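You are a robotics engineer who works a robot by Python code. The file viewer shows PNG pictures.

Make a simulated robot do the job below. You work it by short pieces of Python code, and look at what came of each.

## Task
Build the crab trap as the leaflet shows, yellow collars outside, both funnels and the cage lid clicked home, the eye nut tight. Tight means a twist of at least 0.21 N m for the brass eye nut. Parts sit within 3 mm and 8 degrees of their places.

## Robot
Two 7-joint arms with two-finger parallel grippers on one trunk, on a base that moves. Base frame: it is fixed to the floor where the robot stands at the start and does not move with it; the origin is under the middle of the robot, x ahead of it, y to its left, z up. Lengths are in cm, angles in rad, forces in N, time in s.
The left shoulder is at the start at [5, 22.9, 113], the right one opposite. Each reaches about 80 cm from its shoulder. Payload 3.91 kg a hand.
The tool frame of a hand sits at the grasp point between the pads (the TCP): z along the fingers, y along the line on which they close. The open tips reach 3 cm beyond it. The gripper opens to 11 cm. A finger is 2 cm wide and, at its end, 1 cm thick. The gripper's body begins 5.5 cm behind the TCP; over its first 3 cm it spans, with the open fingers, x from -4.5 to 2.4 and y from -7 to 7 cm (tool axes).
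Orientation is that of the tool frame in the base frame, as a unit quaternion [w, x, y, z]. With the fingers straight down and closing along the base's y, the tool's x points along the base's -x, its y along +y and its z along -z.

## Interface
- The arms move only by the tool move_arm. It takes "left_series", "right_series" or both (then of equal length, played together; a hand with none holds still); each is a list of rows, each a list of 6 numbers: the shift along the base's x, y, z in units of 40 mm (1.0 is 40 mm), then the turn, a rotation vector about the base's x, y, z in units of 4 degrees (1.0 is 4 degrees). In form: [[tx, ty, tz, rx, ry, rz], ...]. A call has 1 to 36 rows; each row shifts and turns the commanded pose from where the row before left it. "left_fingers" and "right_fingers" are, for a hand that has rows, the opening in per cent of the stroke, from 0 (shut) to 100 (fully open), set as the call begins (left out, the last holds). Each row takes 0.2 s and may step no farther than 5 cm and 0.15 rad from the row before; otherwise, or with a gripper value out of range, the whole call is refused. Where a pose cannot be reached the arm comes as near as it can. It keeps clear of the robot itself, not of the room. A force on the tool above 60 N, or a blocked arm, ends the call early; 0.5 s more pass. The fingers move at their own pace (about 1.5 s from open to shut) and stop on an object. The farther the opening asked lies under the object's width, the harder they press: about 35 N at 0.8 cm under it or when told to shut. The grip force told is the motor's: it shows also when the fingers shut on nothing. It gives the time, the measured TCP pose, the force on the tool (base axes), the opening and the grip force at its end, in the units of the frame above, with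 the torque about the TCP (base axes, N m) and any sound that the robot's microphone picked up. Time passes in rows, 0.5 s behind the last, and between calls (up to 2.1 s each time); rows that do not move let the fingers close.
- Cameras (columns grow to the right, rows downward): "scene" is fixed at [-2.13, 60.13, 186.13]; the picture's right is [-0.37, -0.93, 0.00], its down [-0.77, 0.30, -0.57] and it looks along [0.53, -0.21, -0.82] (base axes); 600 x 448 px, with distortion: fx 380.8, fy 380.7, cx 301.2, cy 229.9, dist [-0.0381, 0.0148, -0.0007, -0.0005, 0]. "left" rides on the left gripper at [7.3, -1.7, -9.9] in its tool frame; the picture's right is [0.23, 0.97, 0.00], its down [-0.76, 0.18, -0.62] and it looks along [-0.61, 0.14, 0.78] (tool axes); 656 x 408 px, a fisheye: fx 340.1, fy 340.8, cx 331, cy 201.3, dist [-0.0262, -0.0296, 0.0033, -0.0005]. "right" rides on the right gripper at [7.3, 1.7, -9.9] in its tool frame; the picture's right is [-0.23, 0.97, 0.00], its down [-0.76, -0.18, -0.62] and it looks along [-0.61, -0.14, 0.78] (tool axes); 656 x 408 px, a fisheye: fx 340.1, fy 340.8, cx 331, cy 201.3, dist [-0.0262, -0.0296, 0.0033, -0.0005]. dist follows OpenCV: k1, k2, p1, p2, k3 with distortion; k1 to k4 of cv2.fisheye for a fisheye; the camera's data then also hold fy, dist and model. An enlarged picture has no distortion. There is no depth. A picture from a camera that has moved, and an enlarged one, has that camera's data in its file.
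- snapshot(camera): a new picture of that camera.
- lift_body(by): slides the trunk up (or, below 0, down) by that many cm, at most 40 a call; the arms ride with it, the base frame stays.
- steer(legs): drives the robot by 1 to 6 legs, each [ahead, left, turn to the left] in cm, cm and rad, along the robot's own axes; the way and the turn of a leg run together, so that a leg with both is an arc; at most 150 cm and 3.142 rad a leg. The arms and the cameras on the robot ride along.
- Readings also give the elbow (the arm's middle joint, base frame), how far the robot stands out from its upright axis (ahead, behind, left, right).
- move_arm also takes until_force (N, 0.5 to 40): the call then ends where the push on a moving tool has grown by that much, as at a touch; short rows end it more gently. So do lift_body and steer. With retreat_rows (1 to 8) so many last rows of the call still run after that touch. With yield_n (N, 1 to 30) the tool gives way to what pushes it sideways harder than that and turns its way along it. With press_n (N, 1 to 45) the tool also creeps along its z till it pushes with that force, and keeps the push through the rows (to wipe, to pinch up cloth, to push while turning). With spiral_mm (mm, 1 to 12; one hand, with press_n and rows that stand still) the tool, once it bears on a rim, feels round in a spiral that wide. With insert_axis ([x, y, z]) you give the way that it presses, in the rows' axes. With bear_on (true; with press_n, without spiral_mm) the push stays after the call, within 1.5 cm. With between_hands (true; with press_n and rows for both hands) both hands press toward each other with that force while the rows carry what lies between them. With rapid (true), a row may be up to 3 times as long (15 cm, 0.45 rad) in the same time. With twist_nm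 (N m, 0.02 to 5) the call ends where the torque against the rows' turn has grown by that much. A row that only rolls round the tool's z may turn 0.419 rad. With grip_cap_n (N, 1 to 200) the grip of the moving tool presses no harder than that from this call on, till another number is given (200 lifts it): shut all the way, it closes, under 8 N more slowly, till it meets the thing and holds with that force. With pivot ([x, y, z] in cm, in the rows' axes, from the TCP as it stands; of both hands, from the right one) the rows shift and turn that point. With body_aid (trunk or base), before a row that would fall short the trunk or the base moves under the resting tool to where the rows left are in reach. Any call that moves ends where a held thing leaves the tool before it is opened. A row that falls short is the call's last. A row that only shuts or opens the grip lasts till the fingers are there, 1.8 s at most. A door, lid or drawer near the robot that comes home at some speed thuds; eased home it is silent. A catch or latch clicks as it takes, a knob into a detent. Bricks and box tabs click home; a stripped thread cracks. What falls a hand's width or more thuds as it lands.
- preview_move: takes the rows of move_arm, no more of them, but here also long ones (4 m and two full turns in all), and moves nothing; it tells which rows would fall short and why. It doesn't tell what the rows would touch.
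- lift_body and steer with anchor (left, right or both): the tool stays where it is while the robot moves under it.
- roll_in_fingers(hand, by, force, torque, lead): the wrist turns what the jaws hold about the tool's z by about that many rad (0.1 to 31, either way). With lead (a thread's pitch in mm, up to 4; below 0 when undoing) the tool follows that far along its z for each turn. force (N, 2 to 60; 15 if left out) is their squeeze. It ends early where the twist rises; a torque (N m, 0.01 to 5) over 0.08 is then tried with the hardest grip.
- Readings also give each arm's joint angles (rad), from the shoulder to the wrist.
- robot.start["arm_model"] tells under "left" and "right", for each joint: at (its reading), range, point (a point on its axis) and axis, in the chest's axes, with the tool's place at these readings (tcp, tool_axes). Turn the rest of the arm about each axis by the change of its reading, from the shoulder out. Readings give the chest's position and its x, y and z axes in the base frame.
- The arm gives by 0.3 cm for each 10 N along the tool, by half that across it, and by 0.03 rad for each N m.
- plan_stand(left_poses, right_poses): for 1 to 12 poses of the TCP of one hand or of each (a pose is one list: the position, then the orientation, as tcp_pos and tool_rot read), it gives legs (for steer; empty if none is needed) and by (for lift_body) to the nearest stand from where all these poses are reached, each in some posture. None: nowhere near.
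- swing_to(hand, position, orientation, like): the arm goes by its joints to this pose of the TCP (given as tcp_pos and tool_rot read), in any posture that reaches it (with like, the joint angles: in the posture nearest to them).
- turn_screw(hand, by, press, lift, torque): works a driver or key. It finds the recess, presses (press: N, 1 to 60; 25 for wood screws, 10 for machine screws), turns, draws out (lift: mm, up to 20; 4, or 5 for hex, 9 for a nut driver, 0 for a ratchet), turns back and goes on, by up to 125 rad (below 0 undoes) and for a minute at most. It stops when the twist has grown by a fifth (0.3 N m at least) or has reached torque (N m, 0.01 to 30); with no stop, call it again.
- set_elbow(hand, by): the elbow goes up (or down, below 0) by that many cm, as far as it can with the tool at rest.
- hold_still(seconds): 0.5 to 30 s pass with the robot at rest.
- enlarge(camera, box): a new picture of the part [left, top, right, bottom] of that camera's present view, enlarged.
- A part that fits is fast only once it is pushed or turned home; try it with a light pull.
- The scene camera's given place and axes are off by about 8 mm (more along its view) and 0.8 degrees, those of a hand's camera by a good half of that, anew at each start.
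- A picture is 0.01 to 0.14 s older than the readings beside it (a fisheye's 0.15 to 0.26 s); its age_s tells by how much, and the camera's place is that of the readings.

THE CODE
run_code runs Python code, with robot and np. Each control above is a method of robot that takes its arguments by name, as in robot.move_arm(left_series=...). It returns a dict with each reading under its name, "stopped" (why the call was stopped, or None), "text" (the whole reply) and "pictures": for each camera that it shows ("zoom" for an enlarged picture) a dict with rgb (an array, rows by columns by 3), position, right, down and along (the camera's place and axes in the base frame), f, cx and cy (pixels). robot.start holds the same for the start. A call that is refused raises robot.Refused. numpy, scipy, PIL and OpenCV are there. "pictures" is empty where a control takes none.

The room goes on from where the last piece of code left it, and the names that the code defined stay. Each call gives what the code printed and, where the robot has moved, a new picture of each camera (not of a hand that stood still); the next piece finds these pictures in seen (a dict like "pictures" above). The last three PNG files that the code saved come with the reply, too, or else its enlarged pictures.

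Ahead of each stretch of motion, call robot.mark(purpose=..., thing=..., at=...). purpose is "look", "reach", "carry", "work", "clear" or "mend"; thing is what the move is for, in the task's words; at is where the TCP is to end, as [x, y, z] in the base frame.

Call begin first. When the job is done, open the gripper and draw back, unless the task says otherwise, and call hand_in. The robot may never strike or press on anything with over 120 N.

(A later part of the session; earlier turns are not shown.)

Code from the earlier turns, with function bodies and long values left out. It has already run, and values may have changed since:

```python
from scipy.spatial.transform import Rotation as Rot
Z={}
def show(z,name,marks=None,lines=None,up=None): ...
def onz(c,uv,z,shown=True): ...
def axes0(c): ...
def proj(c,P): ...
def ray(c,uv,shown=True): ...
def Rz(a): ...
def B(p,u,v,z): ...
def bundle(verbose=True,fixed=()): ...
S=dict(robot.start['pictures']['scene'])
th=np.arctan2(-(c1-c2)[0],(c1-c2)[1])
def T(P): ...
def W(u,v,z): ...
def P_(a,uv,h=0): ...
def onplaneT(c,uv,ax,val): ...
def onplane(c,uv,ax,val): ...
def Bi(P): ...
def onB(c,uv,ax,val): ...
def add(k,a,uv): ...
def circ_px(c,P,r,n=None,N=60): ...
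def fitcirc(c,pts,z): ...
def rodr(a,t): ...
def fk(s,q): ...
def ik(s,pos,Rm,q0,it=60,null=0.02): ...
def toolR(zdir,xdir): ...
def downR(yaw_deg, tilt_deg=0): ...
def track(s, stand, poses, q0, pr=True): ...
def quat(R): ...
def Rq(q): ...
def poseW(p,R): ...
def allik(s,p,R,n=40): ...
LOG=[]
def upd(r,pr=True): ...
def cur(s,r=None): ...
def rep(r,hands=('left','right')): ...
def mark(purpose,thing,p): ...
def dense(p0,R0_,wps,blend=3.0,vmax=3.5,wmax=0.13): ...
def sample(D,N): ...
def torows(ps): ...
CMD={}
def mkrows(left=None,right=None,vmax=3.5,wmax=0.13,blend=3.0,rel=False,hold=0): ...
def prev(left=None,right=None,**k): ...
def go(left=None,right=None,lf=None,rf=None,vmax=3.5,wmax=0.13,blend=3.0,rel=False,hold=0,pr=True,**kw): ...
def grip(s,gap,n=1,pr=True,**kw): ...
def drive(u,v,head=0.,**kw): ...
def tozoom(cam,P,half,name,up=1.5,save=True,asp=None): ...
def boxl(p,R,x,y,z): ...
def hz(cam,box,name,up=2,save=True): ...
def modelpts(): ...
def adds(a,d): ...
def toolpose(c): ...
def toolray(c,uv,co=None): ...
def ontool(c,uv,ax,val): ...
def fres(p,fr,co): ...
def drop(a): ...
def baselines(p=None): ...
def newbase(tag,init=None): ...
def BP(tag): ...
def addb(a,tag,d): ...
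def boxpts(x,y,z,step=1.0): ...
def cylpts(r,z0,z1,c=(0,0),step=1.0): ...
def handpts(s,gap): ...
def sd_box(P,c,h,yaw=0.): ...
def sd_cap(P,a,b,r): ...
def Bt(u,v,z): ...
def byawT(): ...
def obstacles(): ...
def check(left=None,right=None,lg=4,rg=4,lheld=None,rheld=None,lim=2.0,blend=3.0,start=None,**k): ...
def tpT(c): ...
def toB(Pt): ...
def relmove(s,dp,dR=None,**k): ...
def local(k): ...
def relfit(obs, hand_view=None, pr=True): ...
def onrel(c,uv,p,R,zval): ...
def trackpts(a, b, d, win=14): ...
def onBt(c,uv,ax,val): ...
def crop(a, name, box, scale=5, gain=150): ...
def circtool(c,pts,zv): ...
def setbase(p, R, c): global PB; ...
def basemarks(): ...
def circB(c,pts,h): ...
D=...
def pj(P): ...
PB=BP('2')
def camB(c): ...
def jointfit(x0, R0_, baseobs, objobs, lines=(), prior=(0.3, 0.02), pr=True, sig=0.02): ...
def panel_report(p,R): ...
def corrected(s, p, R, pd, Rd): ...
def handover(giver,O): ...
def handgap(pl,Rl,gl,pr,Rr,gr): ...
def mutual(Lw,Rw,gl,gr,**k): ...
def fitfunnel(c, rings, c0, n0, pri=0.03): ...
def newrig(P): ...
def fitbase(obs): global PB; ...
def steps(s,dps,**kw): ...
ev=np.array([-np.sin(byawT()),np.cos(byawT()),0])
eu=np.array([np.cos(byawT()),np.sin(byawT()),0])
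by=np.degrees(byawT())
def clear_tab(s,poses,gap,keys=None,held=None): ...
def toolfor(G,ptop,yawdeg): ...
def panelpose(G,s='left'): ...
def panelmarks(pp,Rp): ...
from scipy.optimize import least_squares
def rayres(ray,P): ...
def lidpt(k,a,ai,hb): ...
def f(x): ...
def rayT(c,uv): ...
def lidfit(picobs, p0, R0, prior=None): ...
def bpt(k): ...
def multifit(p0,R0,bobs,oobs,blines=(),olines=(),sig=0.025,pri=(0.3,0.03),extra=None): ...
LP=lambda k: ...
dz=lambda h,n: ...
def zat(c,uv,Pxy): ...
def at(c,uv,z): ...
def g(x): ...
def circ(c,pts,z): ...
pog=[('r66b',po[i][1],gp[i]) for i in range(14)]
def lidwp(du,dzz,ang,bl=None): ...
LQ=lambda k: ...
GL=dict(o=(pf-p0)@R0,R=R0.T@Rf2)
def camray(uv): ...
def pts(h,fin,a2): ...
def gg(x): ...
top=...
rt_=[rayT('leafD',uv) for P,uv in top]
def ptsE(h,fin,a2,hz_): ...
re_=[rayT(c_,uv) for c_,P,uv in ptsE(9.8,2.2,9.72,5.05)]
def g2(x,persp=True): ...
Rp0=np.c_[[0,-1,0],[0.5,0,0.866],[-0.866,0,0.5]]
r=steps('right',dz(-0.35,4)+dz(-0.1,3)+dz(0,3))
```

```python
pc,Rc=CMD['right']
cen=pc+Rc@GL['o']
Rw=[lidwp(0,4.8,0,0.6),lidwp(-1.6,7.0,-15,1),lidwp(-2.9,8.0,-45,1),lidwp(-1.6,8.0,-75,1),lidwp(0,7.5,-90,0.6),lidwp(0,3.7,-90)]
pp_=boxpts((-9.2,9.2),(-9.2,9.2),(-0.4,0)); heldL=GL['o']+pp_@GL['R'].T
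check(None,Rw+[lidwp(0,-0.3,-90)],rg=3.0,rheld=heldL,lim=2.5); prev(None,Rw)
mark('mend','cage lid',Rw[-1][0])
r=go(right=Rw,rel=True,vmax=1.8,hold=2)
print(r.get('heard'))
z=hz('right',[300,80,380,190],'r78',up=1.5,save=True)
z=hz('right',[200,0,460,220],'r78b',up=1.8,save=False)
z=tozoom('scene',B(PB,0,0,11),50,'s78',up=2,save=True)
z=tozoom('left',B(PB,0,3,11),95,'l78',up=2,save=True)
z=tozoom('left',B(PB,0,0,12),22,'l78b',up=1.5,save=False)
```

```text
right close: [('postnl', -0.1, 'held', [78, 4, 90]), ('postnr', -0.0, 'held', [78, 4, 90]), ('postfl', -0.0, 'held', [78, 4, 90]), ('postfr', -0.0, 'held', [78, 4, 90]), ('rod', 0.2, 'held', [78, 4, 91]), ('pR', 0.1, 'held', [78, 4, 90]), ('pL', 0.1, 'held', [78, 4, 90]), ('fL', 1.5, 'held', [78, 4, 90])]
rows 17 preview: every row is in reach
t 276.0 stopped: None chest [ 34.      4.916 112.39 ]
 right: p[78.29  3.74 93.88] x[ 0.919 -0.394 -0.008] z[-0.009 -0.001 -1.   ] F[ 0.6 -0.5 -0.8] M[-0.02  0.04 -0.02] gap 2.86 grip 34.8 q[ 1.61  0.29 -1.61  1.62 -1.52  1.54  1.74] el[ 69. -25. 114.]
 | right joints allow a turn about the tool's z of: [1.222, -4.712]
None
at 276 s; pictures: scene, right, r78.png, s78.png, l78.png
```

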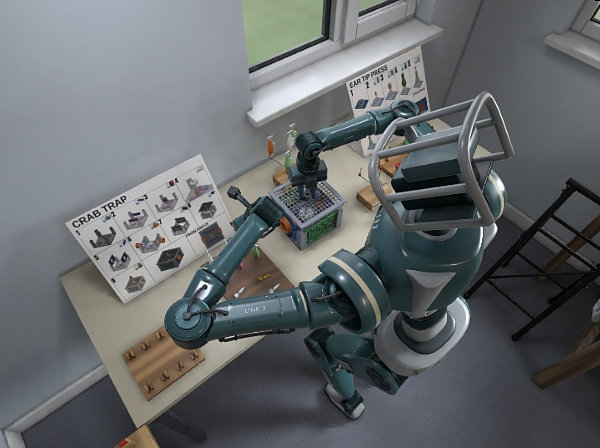

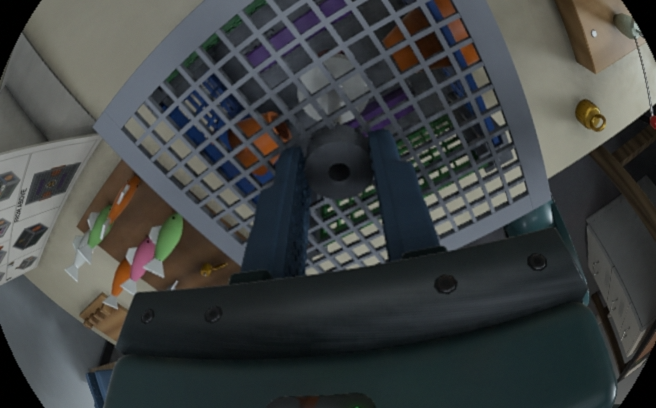

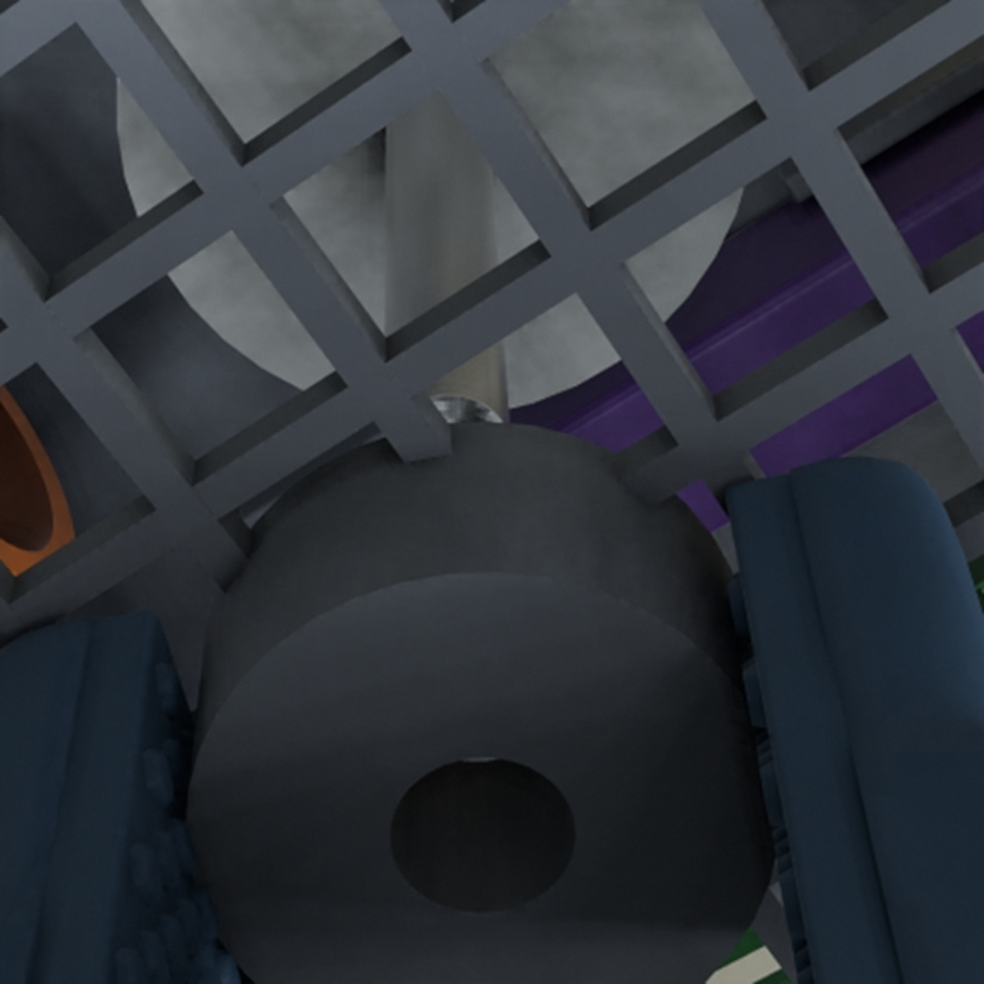

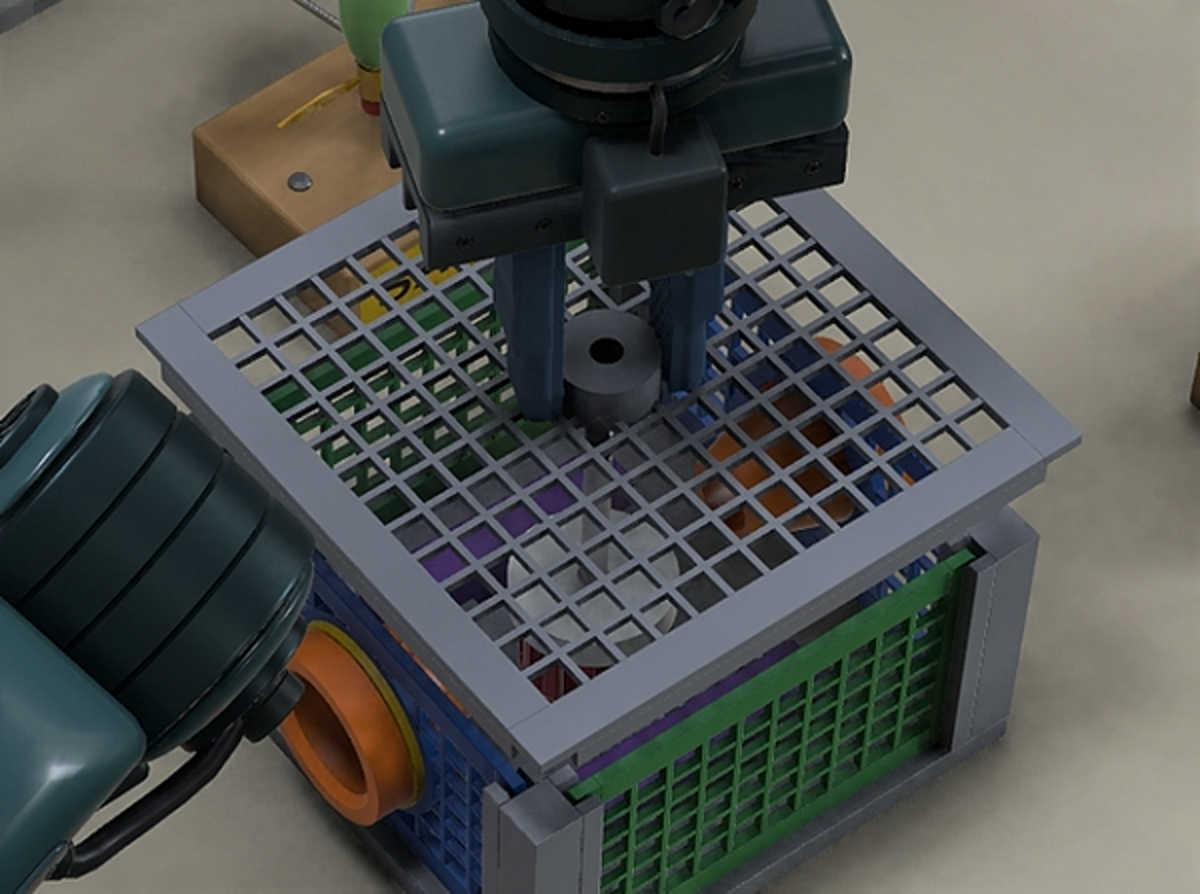

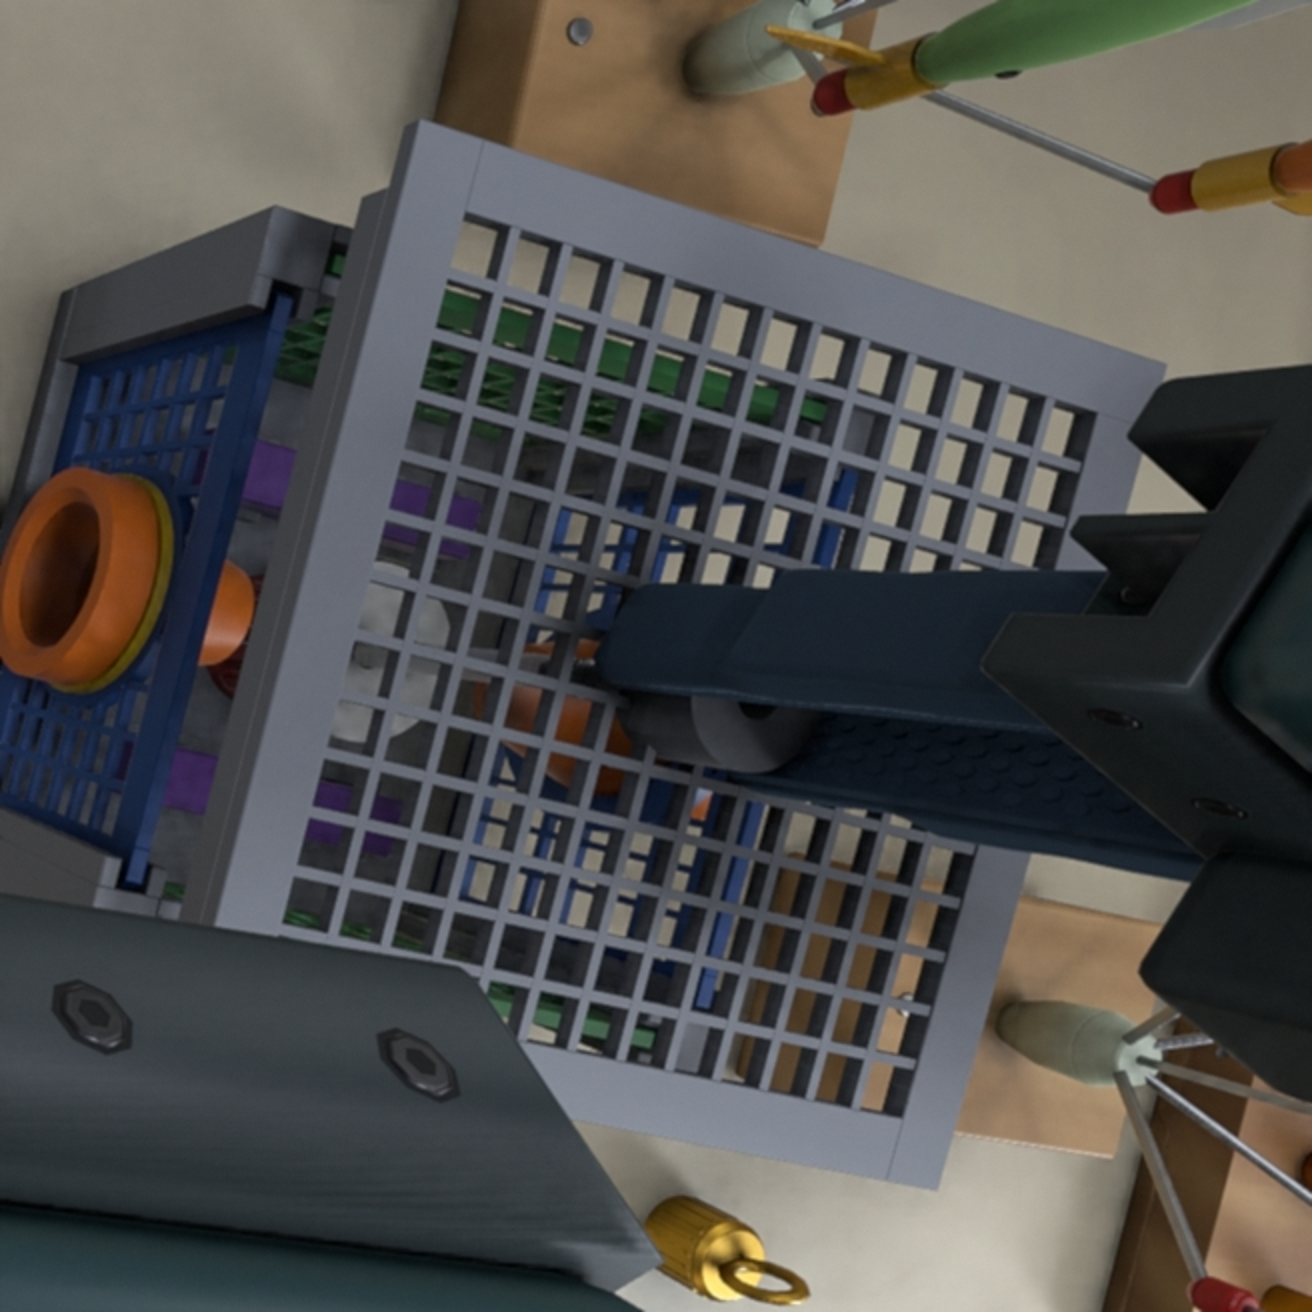

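```python
M180={'fl':'nr','fr':'nl','nr':'fl','nl':'fr'}
LQ=lambda k: LP(k if k=='h' else k[:2]+M180[k[2:]])
pp,Rp=panelpose(GL,'right'); print('kin',toB(pp))
pog2=[('r78b',P,uv) for c,P,uv in pog]
bobs=[('s56','rod',(606,296)),('s56','post_nr',(1064,425)),('s56','post_nl',(540,748)),('s56','post_fr',(660,30)),('s78','post_nr',(1040,535)),('s78','post_nl',(535,846)),
 ('l78','post_fl',(277,206)),('l78','postv_fl',(336,226)),('l78','postu_fl',(260,276)),('l78','postu_nl',(103,885)),('l78','base0_fl',(60,292))]
oobs=[('s78',LQ(k),uv) for k,uv in [('o_fl',(135,327)),('o_nl',(543,764)),('o_nr',(1083,436)),('i_fl',(207,334)),('i_nl',(551,703)),('i_nr',(1011,427)),('h',(606,351))]]
oobs+=[('l78',LQ(k),uv) for k,uv in [('o_fl',(419,119)),('o_fr',(1167,365)),('o_nr',(937,1190)),('i_fl',(465,212)),('i_fr',(1098,412)),('i_nr',(902,1118))]]
oobs+=pog2+[('r78',LP('h'),(483,835))]
blines=[('r78',(441,210)),('r78',(445,315))]
pf,Rf2=multifit(pp,Rp,bobs,oobs,blines)
print('fit',toB(pf),Rot.from_matrix(Rf2).as_euler('XYZ',degrees=True),by+180,'hole bottom',toB(pf+Rf2@[0,0,-0.39]))
show(Z['l78b'],'l78b')
```

```text
kin [ 0.066 -0.085 13.705]
res [[0.01, 0.03], [-0.02, -0.02], [-0.01, -0.02], [0.01, 0.02], [-0.01, 0.01], [0.05, -0.02], [0.0, 0.02], [-0.02, -0.0], [-0.06, 0.01], [0.04, 0.01], [0.03, -0.09], [0.02, -0.01], [-0.05, 0.03], [-0.01, -0.02], [-0.0, 0.02], [0.01, 0.01], [-0.04, -0.0], [0.03, 0.0], [0.03, -0.03], [-0.01, 0.01], [0.0, -0.0], [0.0, -0.01], [0.01, 0.01], [-0.0, -0.01], [0.03, -0.05], [0.0, 0.01], [-0.01, -0.03], [-0.03, -0.03], [-0.01, -0.04], [-0.01, -0.02], [-0.01, -0.02], [0.02, -0.04], [-0.02, 0.04], [-0.01, -0.0], [0.01, 0.02], [0.04, 0.05], [-0.02, 0.01], [-0.03, 0.02], [0.01, -0.0]] [-0. -0.]
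sd [0.033 0.033 0.053 0.003 0.003 0.002] cams ['l', 'r', 's'] [-0.166  0.009 -0.013 -0.     0.003 -0.002 -0.052  0.075 -0.016 -0.001 -0.001 -0.001  0.003  0.001 -0.032 -0.001  0.001  0.001]
fit [-0.045 -0.078 13.857] [  0.111   0.373 177.614] 177.53883251824902 hole bottom [-0.048 -0.077 13.467]
at 276 s; pictures: l78b.png
```

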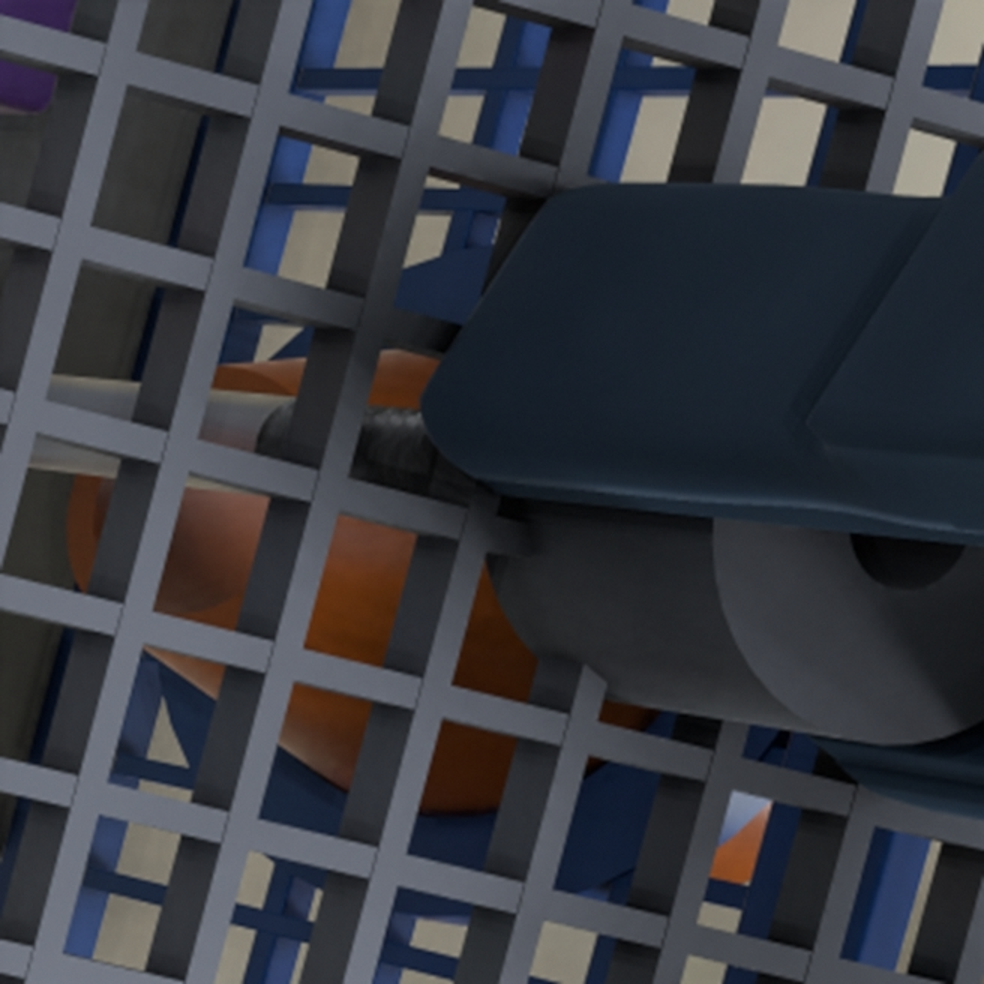

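```python
p0,R0=cur('right'); GL=dict(o=(pf-p0)@R0,R=R0.T@Rf2)
pc,Rc=CMD['right']; cen=pc+Rc@GL['o']
Rn=Rot.from_rotvec(np.radians([-0.08,-0.3,0])).as_matrix()@Rc
pa=cen+0.045*eu+0.078*ev-Rn@GL['o']
mark('mend','cage lid',p0-[0,0,4.05])
r=go(right=[(pa-[0,0,0.3],Rn,0),(pa-[0,0,4.35],Rn)],vmax=0.4,rel=True,until_force=8,hold=2)
print(r.get('heard'),r.get('right_mean force'),CMD['right'][0],cur('right')[0])
z=hz('right',[310,140,370,200],'r79',up=1.4,save=True)
```

```text
t 279.2 stopped: None chest [ 33.952   4.901 112.4  ]
 right: p[78.22  3.92 89.98] x[ 0.919 -0.394 -0.002] z[-0.003 -0.001 -1.   ] F[-0.3 -1.6  7. ] M[0.09 0.07 0.02] gap 2.86 grip 35.2 q[ 1.55  0.28 -1.66  1.61 -1.59  1.48  1.74] el[ 69. -24. 112.]
 | right joints allow a turn about the tool's z of: [1.222, -4.712]
None [-0.4, -1.6, 6.4] [78.151  3.933 89.591] [78.219  3.92  89.98 ]
at 279 s; pictures: scene, right, r79.png
```

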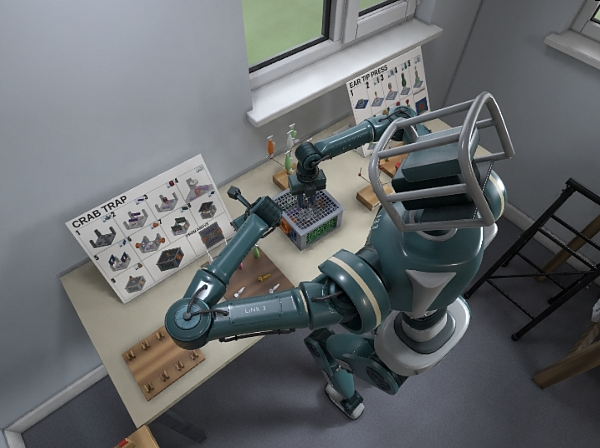

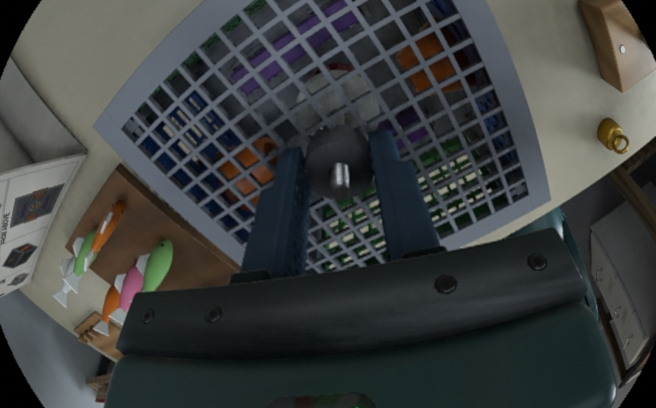

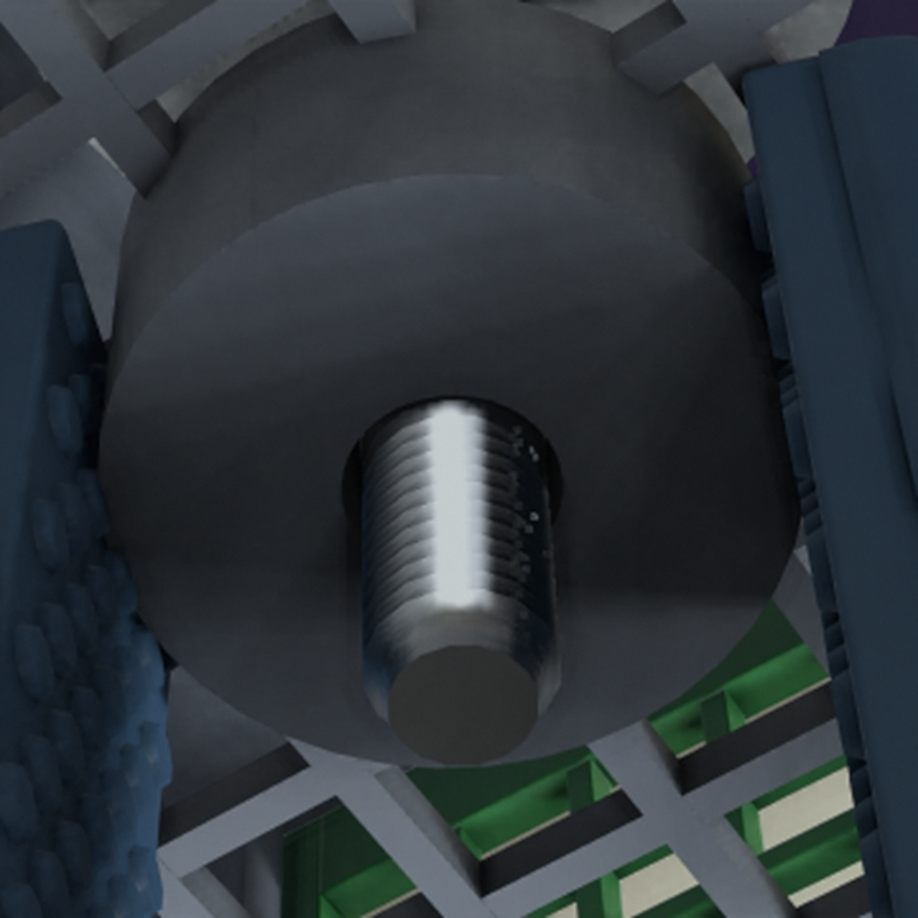

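```python
mark('work','cage lid',cur('right')[0]-[0,0,0.1])
r=steps('right',dz(0.37,3)+dz(0,2))
print(r.get('heard'),r.get('right_mean force'),CMD['right'][0],cur('right')[0])
z=hz('right',[310,140,370,200],'r80',up=1.4,save=True)
```

```text
t 280.3 stopped: None chest [ 33.768   4.858 112.31 ]
 left: p[ 75.76  28.13 100.07] x[0.819 0.005 0.574] z[ 0.574 -0.    -0.819] F[ 0.2 -0.3  0.1] M[0.03 0.01 0.01] gap 2.39 grip 0.1 q[ 1.76  1.16 -1.65  2.39 -2.03  1.38  1.27] el[ 53.  55. 115.]
 right: p[78.21  3.92 89.97] x[ 0.919 -0.394  0.   ] z[-0.001 -0.002 -1.   ] F[-1.4 -3.5 30.4] M[-0.09  0.3   0.06] gap 2.86 grip 34.9 q[ 1.55  0.28 -1.66  1.61 -1.59  1.48  1.74] el[ 69. -25. 112.]
 | right joints allow a turn about the tool's z of: [1.222, -4.712]
None [0.26, -3.57, 30.11] [78.151  3.933 88.481] [78.21   3.923 89.97 ]
at 280 s; pictures: scene, r80.png
```

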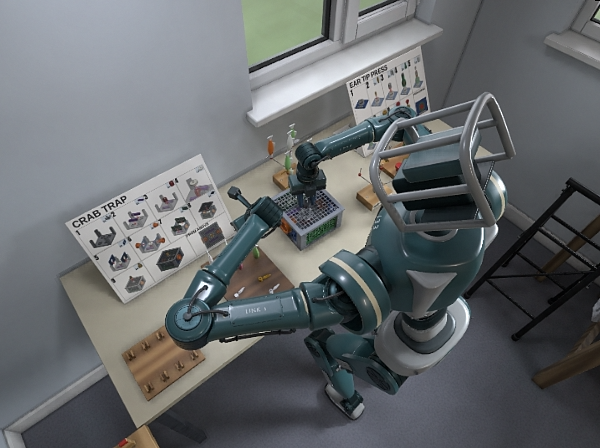

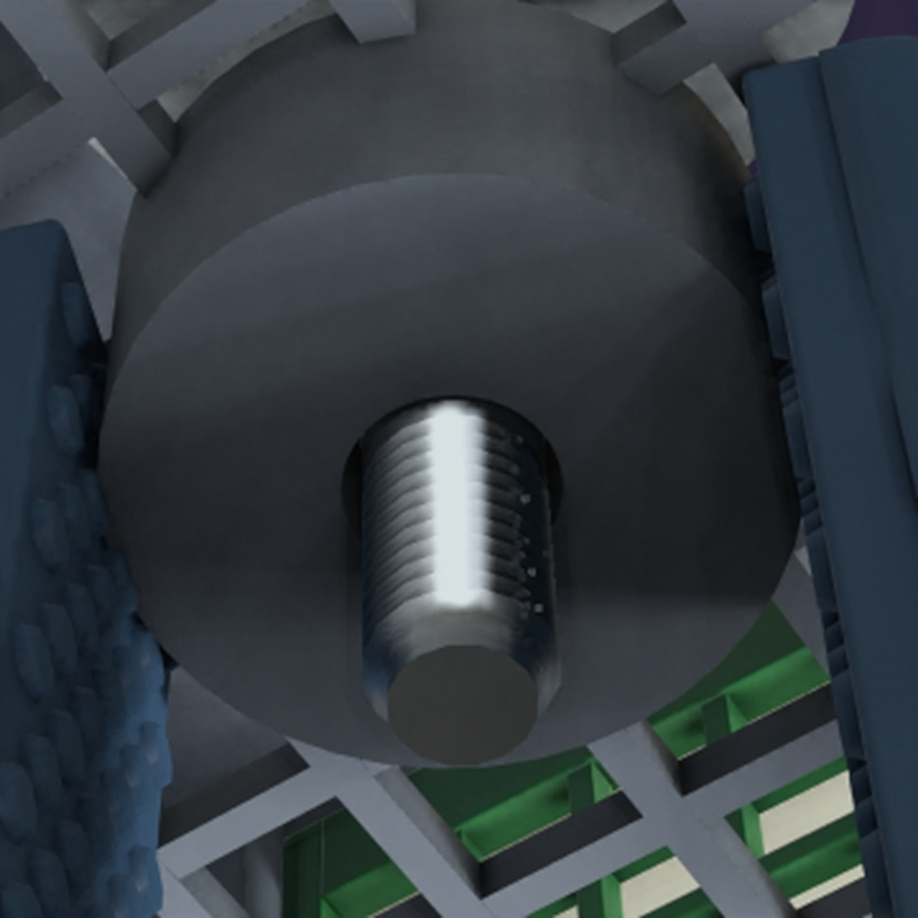

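```python
Rpr=downR(by,-20)
tipc=Bt(-8.0,8.0,9.81)
# lowest edge of the tilted fingertip
off=Rpr@np.array([-0.75,0,3.0]); ppr=tipc-off; print(ppr)
Lw=[(ppr+[0,6,7.],Rpr,3),(ppr+[0,0.3,2.5],Rpr,1),(ppr+[0,0,0.9],Rpr)]
check(Lw,None,lg=0.2); prev(Lw+[(ppr-[0,0,1.2],Rpr)],None); print(mutual(Lw+[(ppr,Rpr)],[cur('right')],0.2,2.9))
print(handgap(ppr,Rpr,0.2,*cur('right'),2.9))
```

```text
[70.163 12.256 89.746]
left close: [('postnl', 1.2, 'finger', [70, 12, 91]), ('pL', 1.7, 'finger', [70, 12, 91])]
rows 9 preview: every row is in reach
hands near: {'body-wrist': 3.8, 'cam-wrist': 1.6, 'body-body': 3.7, 'wrist-wrist': 2.7, 'cam-body': 2.0}
{'body-wrist': 3.8, 'cam-wrist': 1.6, 'body-body': 3.7, 'wrist-wrist': 2.7, 'cam-body': 2.0}
{'body-body': 3.7, 'wrist-wrist': 2.7, 'cam-body': 2.0, 'cam-wrist': 1.6}
at 280 s; pictures: scene
```

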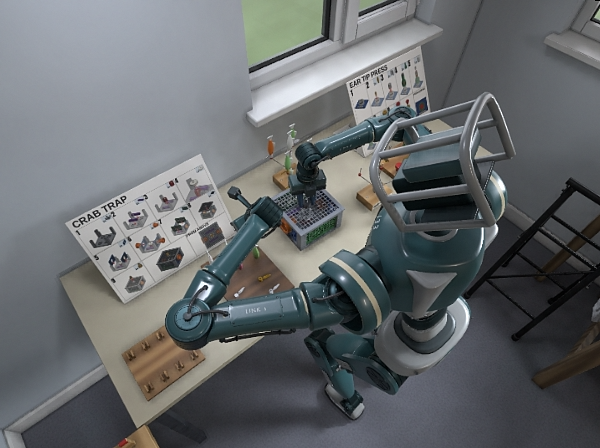

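```python
Rpr=downR(by,-30)
off=Rpr@np.array([-0.7,0,2.95]); ppr=tipc-off; print(ppr)
Lw=[(ppr+[0,6,7.],Rpr,3),(ppr+[0,0.3,2.5],Rpr,1),(ppr+[0,0,0.8],Rpr)]
print(mutual(Lw+[(ppr,Rpr)],[cur('right')],0.2,2.9))
mark('work','cage lid',ppr)
r=go(left=Lw,lf=0.3)
r=steps('left',dz(0.25,9)+dz(0,2),until_force=27)
print(r.get('heard'),r.get('left_mean force'),r['right_ft_force'],CMD['left'][0],cur('left')[0])
z=tozoom('scene',B(PB,0,0,9),55,'s81',up=2,save=True)
```

```text
[69.616 12.28  89.575]
hands near: {'cam-wrist': 2.6, 'cam-body': 3.4}
{'cam-wrist': 2.6, 'cam-body': 3.4}
t 283.0 stopped: None chest [ 33.78    4.801 112.89 ]
 left: p[69.73 12.26 90.27] x[ 0.865 -0.037  0.5  ] z[ 0.5   -0.018 -0.866] F[-0.1 -0.1 -0.4] M[0.02 0.03 0.01] gap 0.2 grip 0.1 q[ 1.53  0.52 -1.78  2.36 -2.27  1.57  1.84] el[ 66.  42. 111.]
 | left joints allow a turn about the tool's z of: [5.585, -1.571]
t 285.0 stopped: stopped in row 8 (left hand): the force on the tool changed by as much as was asked; the commanded pose now lies on the row's line, as far along as the tool got chest [ 33.977   4.881 112.81 ]
 left: p[70.   12.23 90.02] x[ 0.859 -0.034  0.511] z[ 0.51  -0.019 -0.86 ] F[ 0.3 -0.6  3.2] M[ 0.    0.01 -0.03] gap 0.23 grip 0.1 q[ 1.52  0.52 -1.79  2.36 -2.3   1.57  1.85] el[ 67.  42. 111.]
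 right: p[78.34  3.9  89.92] x[ 0.92  -0.392  0.   ] z[-0.001 -0.002 -1.   ] F[-4.3 -0.8  0.6] M[ 0.02 -0.04 -0.01] gap 2.86 grip 34.7 q[ 1.54  0.28 -1.66  1.61 -1.6   1.48  1.74] el[ 70. -25. 112.]
 | left joints allow a turn about the tool's z of: [5.585, -1.745] / stopped in row 8 (left hand): the force on the tool changed by as much as was asked; the commanded pose now lies on the row's line, as far along as the tool got
None None [-3.8, -2.2, 0.6] [70.002 12.229 90.02 ] [70.002 12.229 90.02 ]
at 285 s; pictures: scene, left, s81.png
```

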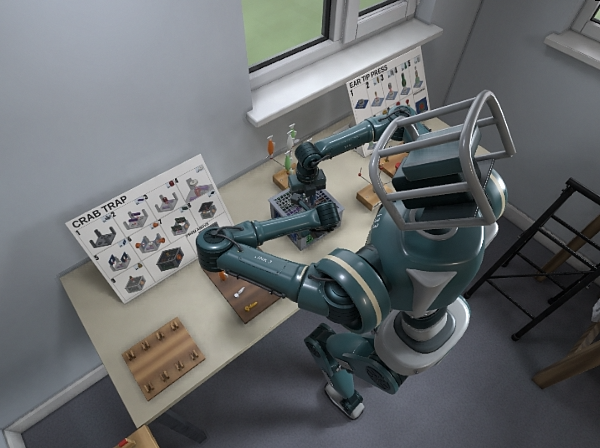

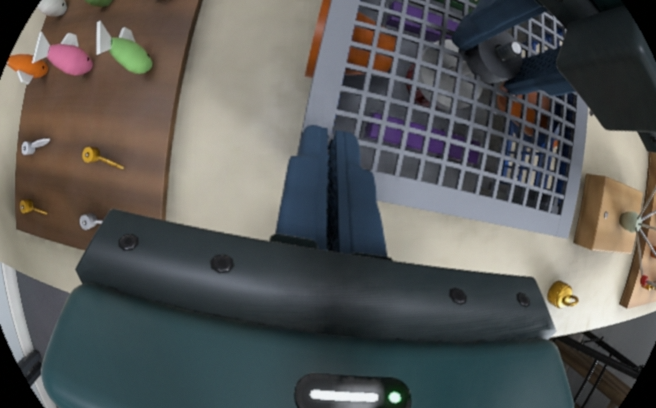

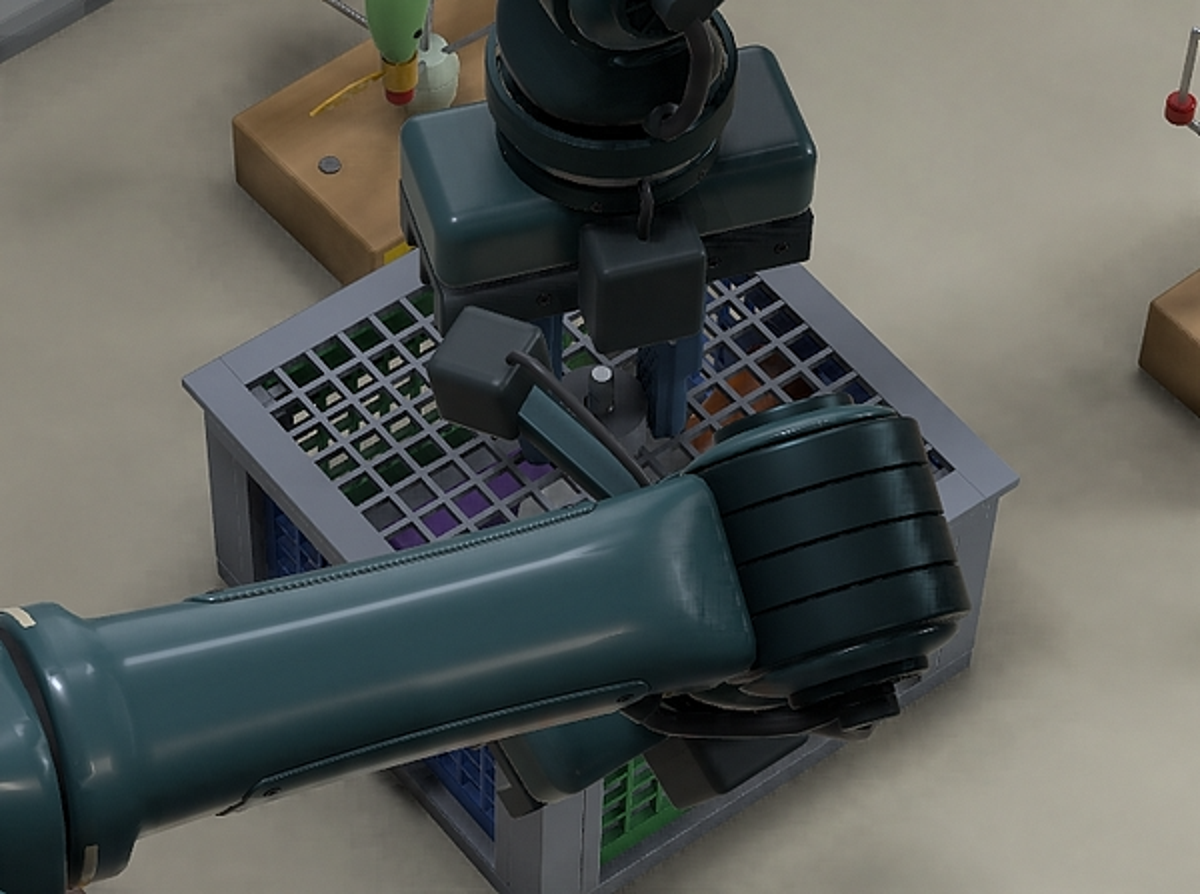

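```python
for r_ in LOG:
    if 40<r_['clock']<84:
        fl=T(np.array(r_.get('left_mean force',r_['left_ft_force'])))-T(np.zeros(3)); fr=T(np.array(r_.get('right_mean force',r_['right_ft_force'])))-T(np.zeros(3))
        print(r_['clock'],'L',T(np.array(r_['left_tcp_pos'])).round(2),fl.round(1),r_['left_finger_gap'],'R',T(np.array(r_['right_tcp_pos'])).round(2),fr.round(1),r_['right_finger_gap'],r_.get('heard'),(r_['stopped'] or '')[:22])
ax=Bt(0,0,0)
print('hole',zat('s56',(599,466),ax)-76.86)
near=ax+np.r_[(T(np.array([-2.13,60.13,0]))-ax)[:2]/np.linalg.norm((T(np.array([-2.13,60.13,0]))-ax)[:2]),0]*2.5
print('rim top, bottom, cage foot',[round(zat('s56',uv,near)-76.86,2) for uv in [(600,538),(600,560)]], zat('s56',(597,615),ax+(near-ax)*2.2/2.5)-76.86)
print(circ('s56',[(510,468),(600,538),(690,468),(560,402),(660,418)],76.86+5.3))
print([k for k in Z.keys()])
```

```text
41.7 L [98.06 17.57 80.22] [-0.  -0.4 -0.3] 7.05 R [62.13 -1.4  82.72] [-0.2  0.5  0.4] 6.56 None 
42.9 L [98.06 17.56 80.21] [ 0.2 -0.2 -0.1] 4.9 R [62.17 -1.43 82.71] [-0.4 -0.2 -0.2] 4.04 None 
46.1 L [98.06 17.57 80.21] [ 0.9  0.3 -0.1] 4.9 R [78.09  3.85 96.33] [ 0.7 -1.2  0.2] 4.04 None 
48.0 L [98.06 17.57 80.21] [ 0.   0.1 -0.4] 4.9 R [77.97  3.84 94.09] [0.1 0.3 1. ] 4.04 None 
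50.1 L [98.06 17.57 80.21] [-0.   0.9  0.6] 4.9 R [78.08  3.94 91.3 ] [ 1.  -0.  -0.1] 4.04 None stopped in row 7 (righ
53.7 L [98.06 17.57 80.21] [ 0.4 -0.6  1. ] 4.9 R [78.05  3.88 84.3 ] [1.3 3.1 1.1] 4.04 None 
54.4 L [98.06 17.56 80.21] [ 0.1 -0.1  0.1] 4.9 R [78.02  3.74 84.17] [0.5 0.7 0. ] 5.56 None 
58.0 L [93.1  17.46 94.55] [-0.3  0.1  0. ] 4.9 R [ 69.05 -20.92 103.04] [-0.1  0.   0.4] 5.56 None 
60.5 L [77.99  3.89 93.71] [0.5 1.  0.7] 4.9 R [ 69.06 -20.9  103.04] [-0.6  0.7  0.2] 5.56 None 
62.5 L [77.83  3.54 92.19] [ 0.3 -0.   0.1] 4.9 R [ 69.05 -20.91 103.04] [-0.2 -0.2  0.7] 5.56 None stopped in row 7 (left
63.9 L [77.85  3.8  92.09] [ 1.3 -0.1  0.1] 4.9 R [ 69.06 -20.9  103.04] [ 0.1 -0.3 -0.1] 5.56 None stopped in row 4 (left
66.2 L [78.02  3.77 89.61] [ 2.8 -2.9  0.1] 4.9 R [ 69.06 -20.92 103.04] [ 0.4  0.5 -0.3] 5.56 None 
69.5 L [78.17  3.84 84.28] [-1.1 -0.8  1.5] 4.9 R [ 69.04 -20.9  103.03] [-0.2  0.9 -0.1] 5.56 None stopped in row 14 (lef
70.1 L [78.17  3.85 84.27] [-0.2 -0.   0.1] 6.0 R [ 69.06 -20.9  103.05] [-0.3  0.  -0. ] 5.56 None 
72.6 L [74.94 13.85 98.06] [0.2 1.3 0.7] 6.0 R [ 69.06 -20.91 103.04] [-0.6  0.7  0.6] 5.56 None 
74.2 L [71.52 23.55 98.27] [ 1.2  0.5 -0.1] 6.0 R [ 65.49 -11.33 103.07] [ 0.2 -0.5 -0.5] 5.56 None 
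77.7 L [66.93 58.58 91.32] [ 0.1 -0.1 -0.4] 2.56 R [ 65.46 -11.27 103.07] [-0.  -0.4  0.2] 5.56 None 
79.3 L [66.69 58.65 87.92] [-0.  -0.3  0.8] 2.56 R [ 65.48 -11.28 103.08] [0.1 0.3 1.5] 5.56 None 
80.4 L [66.72 58.61 87.92] [ 0.2 -0.7 -0. ] 0.62 R [ 65.48 -11.29 103.08] [ 0.1  0.2 -0.1] 5.56 None 
81.8 L [66.79 58.59 88.1 ] [ 0.   0.4 -0.3] 1.51 R [ 65.49 -11.29 103.08] [ 0.3 -0.1 -1.2] 5.56 None 
82.6 L [66.79 58.59 88.11] [-0.   0.5  0.1] 0.33 R [ 65.49 -11.29 103.08] [ 0.2  0.1 -0.2] 5.56 None 
hole 5.17560482021527
rim top, bottom, cage foot [np.float64(5.21), np.float64(4.2)] 1.1893868021671636
(array([78.047,  3.979]), np.float64(4.9358739961125195))
['s_base', 'l0', 'r0', 's_all', 's_rack', 's_right', 'l0rack', 's_fun', 'r0b', 'l0b', 's_lid', 's0', 's_sill', 's_rob', 's_left', 'r00', 'l00', 's_z1', 's_z2', 's_z3', 's_bar1', 's_fA', 's_bar2', 's_cup', 's_cap', 's_boss', 's_nut', 's_fB', 's_lid2', 's_grip', 'l1', 'r1', 'r1b', 'l1b', 'l1c', 'r1c', 'l2', 'r2', 'l2b', 's3', 'l4', 'l5', 's5', 'l6', 'l6b', 's6', 'l7', 'tmp', 's7', 's7b', 'c7', 'r8', 'l8', 'r8b', 'r9', 'r9c', 's9', 'r10', 'r11', 'l12', 'l13', 'l14', 'l15', 's16', 's17', 's18', 'r18', 'r19', 'lf6', 'lf5', 'l20', 'l20b', 'l21', 'l22', 'l22c', 'l23', 's23', 'l23b', 'r23', 's23b', 's24', 's25', 'l26b', 's26', 'l26', 'l27', 'r27', 'l28', 'l29', 's29', 's30', 's31', 'l32', 'r32', 'l33', 'l34', 's35', 'r36', 'r37', 'r38', 'l38', 'r39', 'r40', 's40', 's41', 'r41', 'l41', 'r41b', 'r42', 'r43', 'r44', 'r45', 'leaf2', 'rack2', 's46', 'l46', 'fish2', 'l47', 'l48', 's48', 's48a', 's48b', 's49', 's50', 'l51', 'l52', 'l53', 's53a', 's53b', 's54', 'r55', 's55', 'r55b', 's55c', 's55d', 'r56', 's56', 'r57', 'r58', 's58', 'l58', 'l59', 'l59b', 'r59', 'r60', 's60', 'r61', 's61', 'l61', 's61a', 'l61a', 'r62', 's62', 'r63a',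 'r63b', 'l63a', 'l63b', 'r64', 'leaf8', 'leafA', 'leafB', 'r65', 's65', 'r66', 's66', 'l66', 'l66b', 'r66b', 'r67', 'r68', 'r69a', 'r69b', 'l69a', 'r70', 'r71', 'r72', 'r72b', 's72', 'l72', 'l72b', 'r73', 'l73', 'r74', 'l74', 'r75', 'l75', 'r76', 'leaf7', 'leaf4', 'leafC', 'leafD', 'leafE', 'leafF', 'r77', 'r78', 'r78b', 's78', 'l78', 'l78b', 'r79', 'r80', 's81']
at 285 s; pictures: none, as the robot has not moved
```

```python
show(Z['s_cup'],'s_cup'); show(Z['s_cap'],'s_cap'); show(Z['s17'],'s17')
```

```text
at 285 s; pictures: s_cup.png, s_cap.png, s17.png
```

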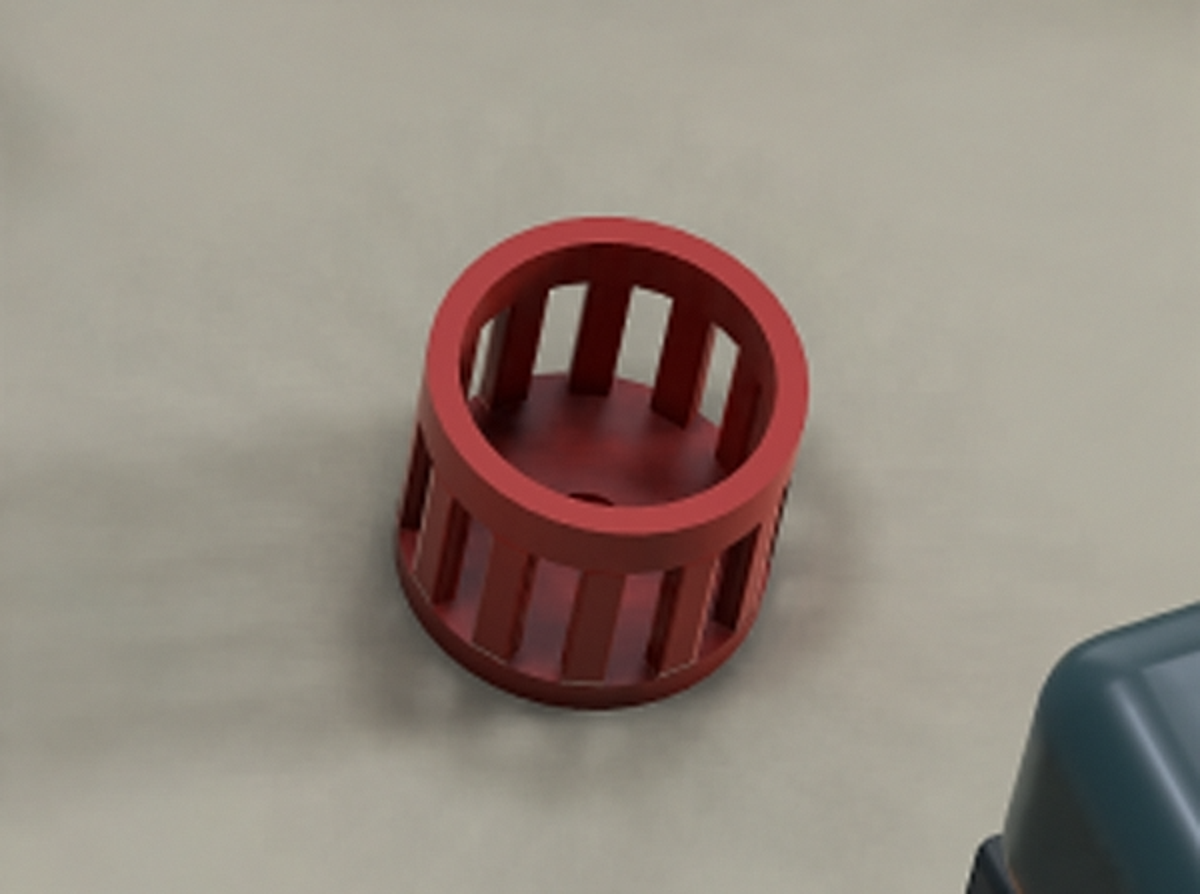

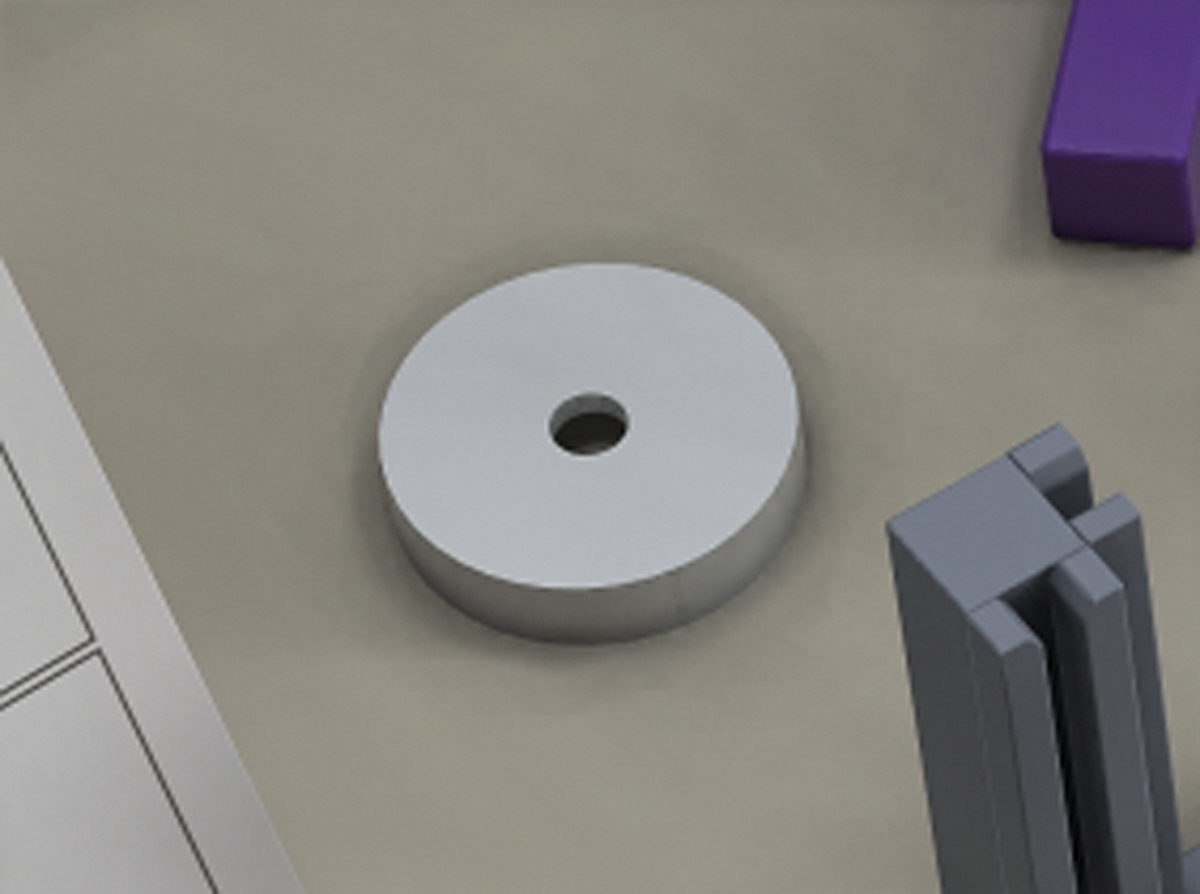

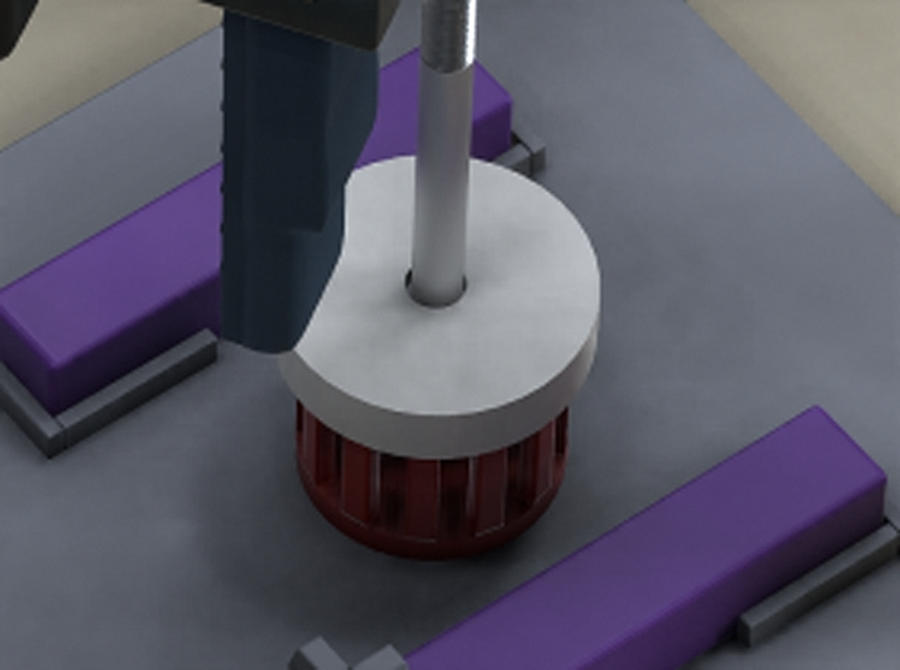

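```python
Rth=Rot.from_euler('z',th).as_matrix()
print(W(1,0,0),Rth@[1,0,0],T(np.zeros(3)))
def poses(s,wps,vmax=3.5,wmax=0.13,blend=3.0,rel=True):
    p,R=CMD[s] if rel else cur(s)
    D=dense(p,R,wps,blend=blend,vmax=vmax,wmax=wmax)
    return D
D=poses('left',[(cur('left')[0]+[0,0,5],cur('left')[1])]); print(type(D),len(D),[type(d) for d in D][:4], [np.shape(d) for d in D][:4] if len(D)<6 else '')
S=sample(D,3); print(type(S),len(S),S[0],S[-1])
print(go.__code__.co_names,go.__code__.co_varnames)
```

```text
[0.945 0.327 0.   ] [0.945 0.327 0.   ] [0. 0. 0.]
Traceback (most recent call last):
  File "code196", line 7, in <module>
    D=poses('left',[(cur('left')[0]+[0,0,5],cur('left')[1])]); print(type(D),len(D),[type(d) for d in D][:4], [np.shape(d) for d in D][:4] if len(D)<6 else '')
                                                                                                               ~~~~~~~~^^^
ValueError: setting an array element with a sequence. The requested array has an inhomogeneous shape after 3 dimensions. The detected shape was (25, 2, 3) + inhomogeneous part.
at 285 s; pictures: none, as the robot has not moved
```

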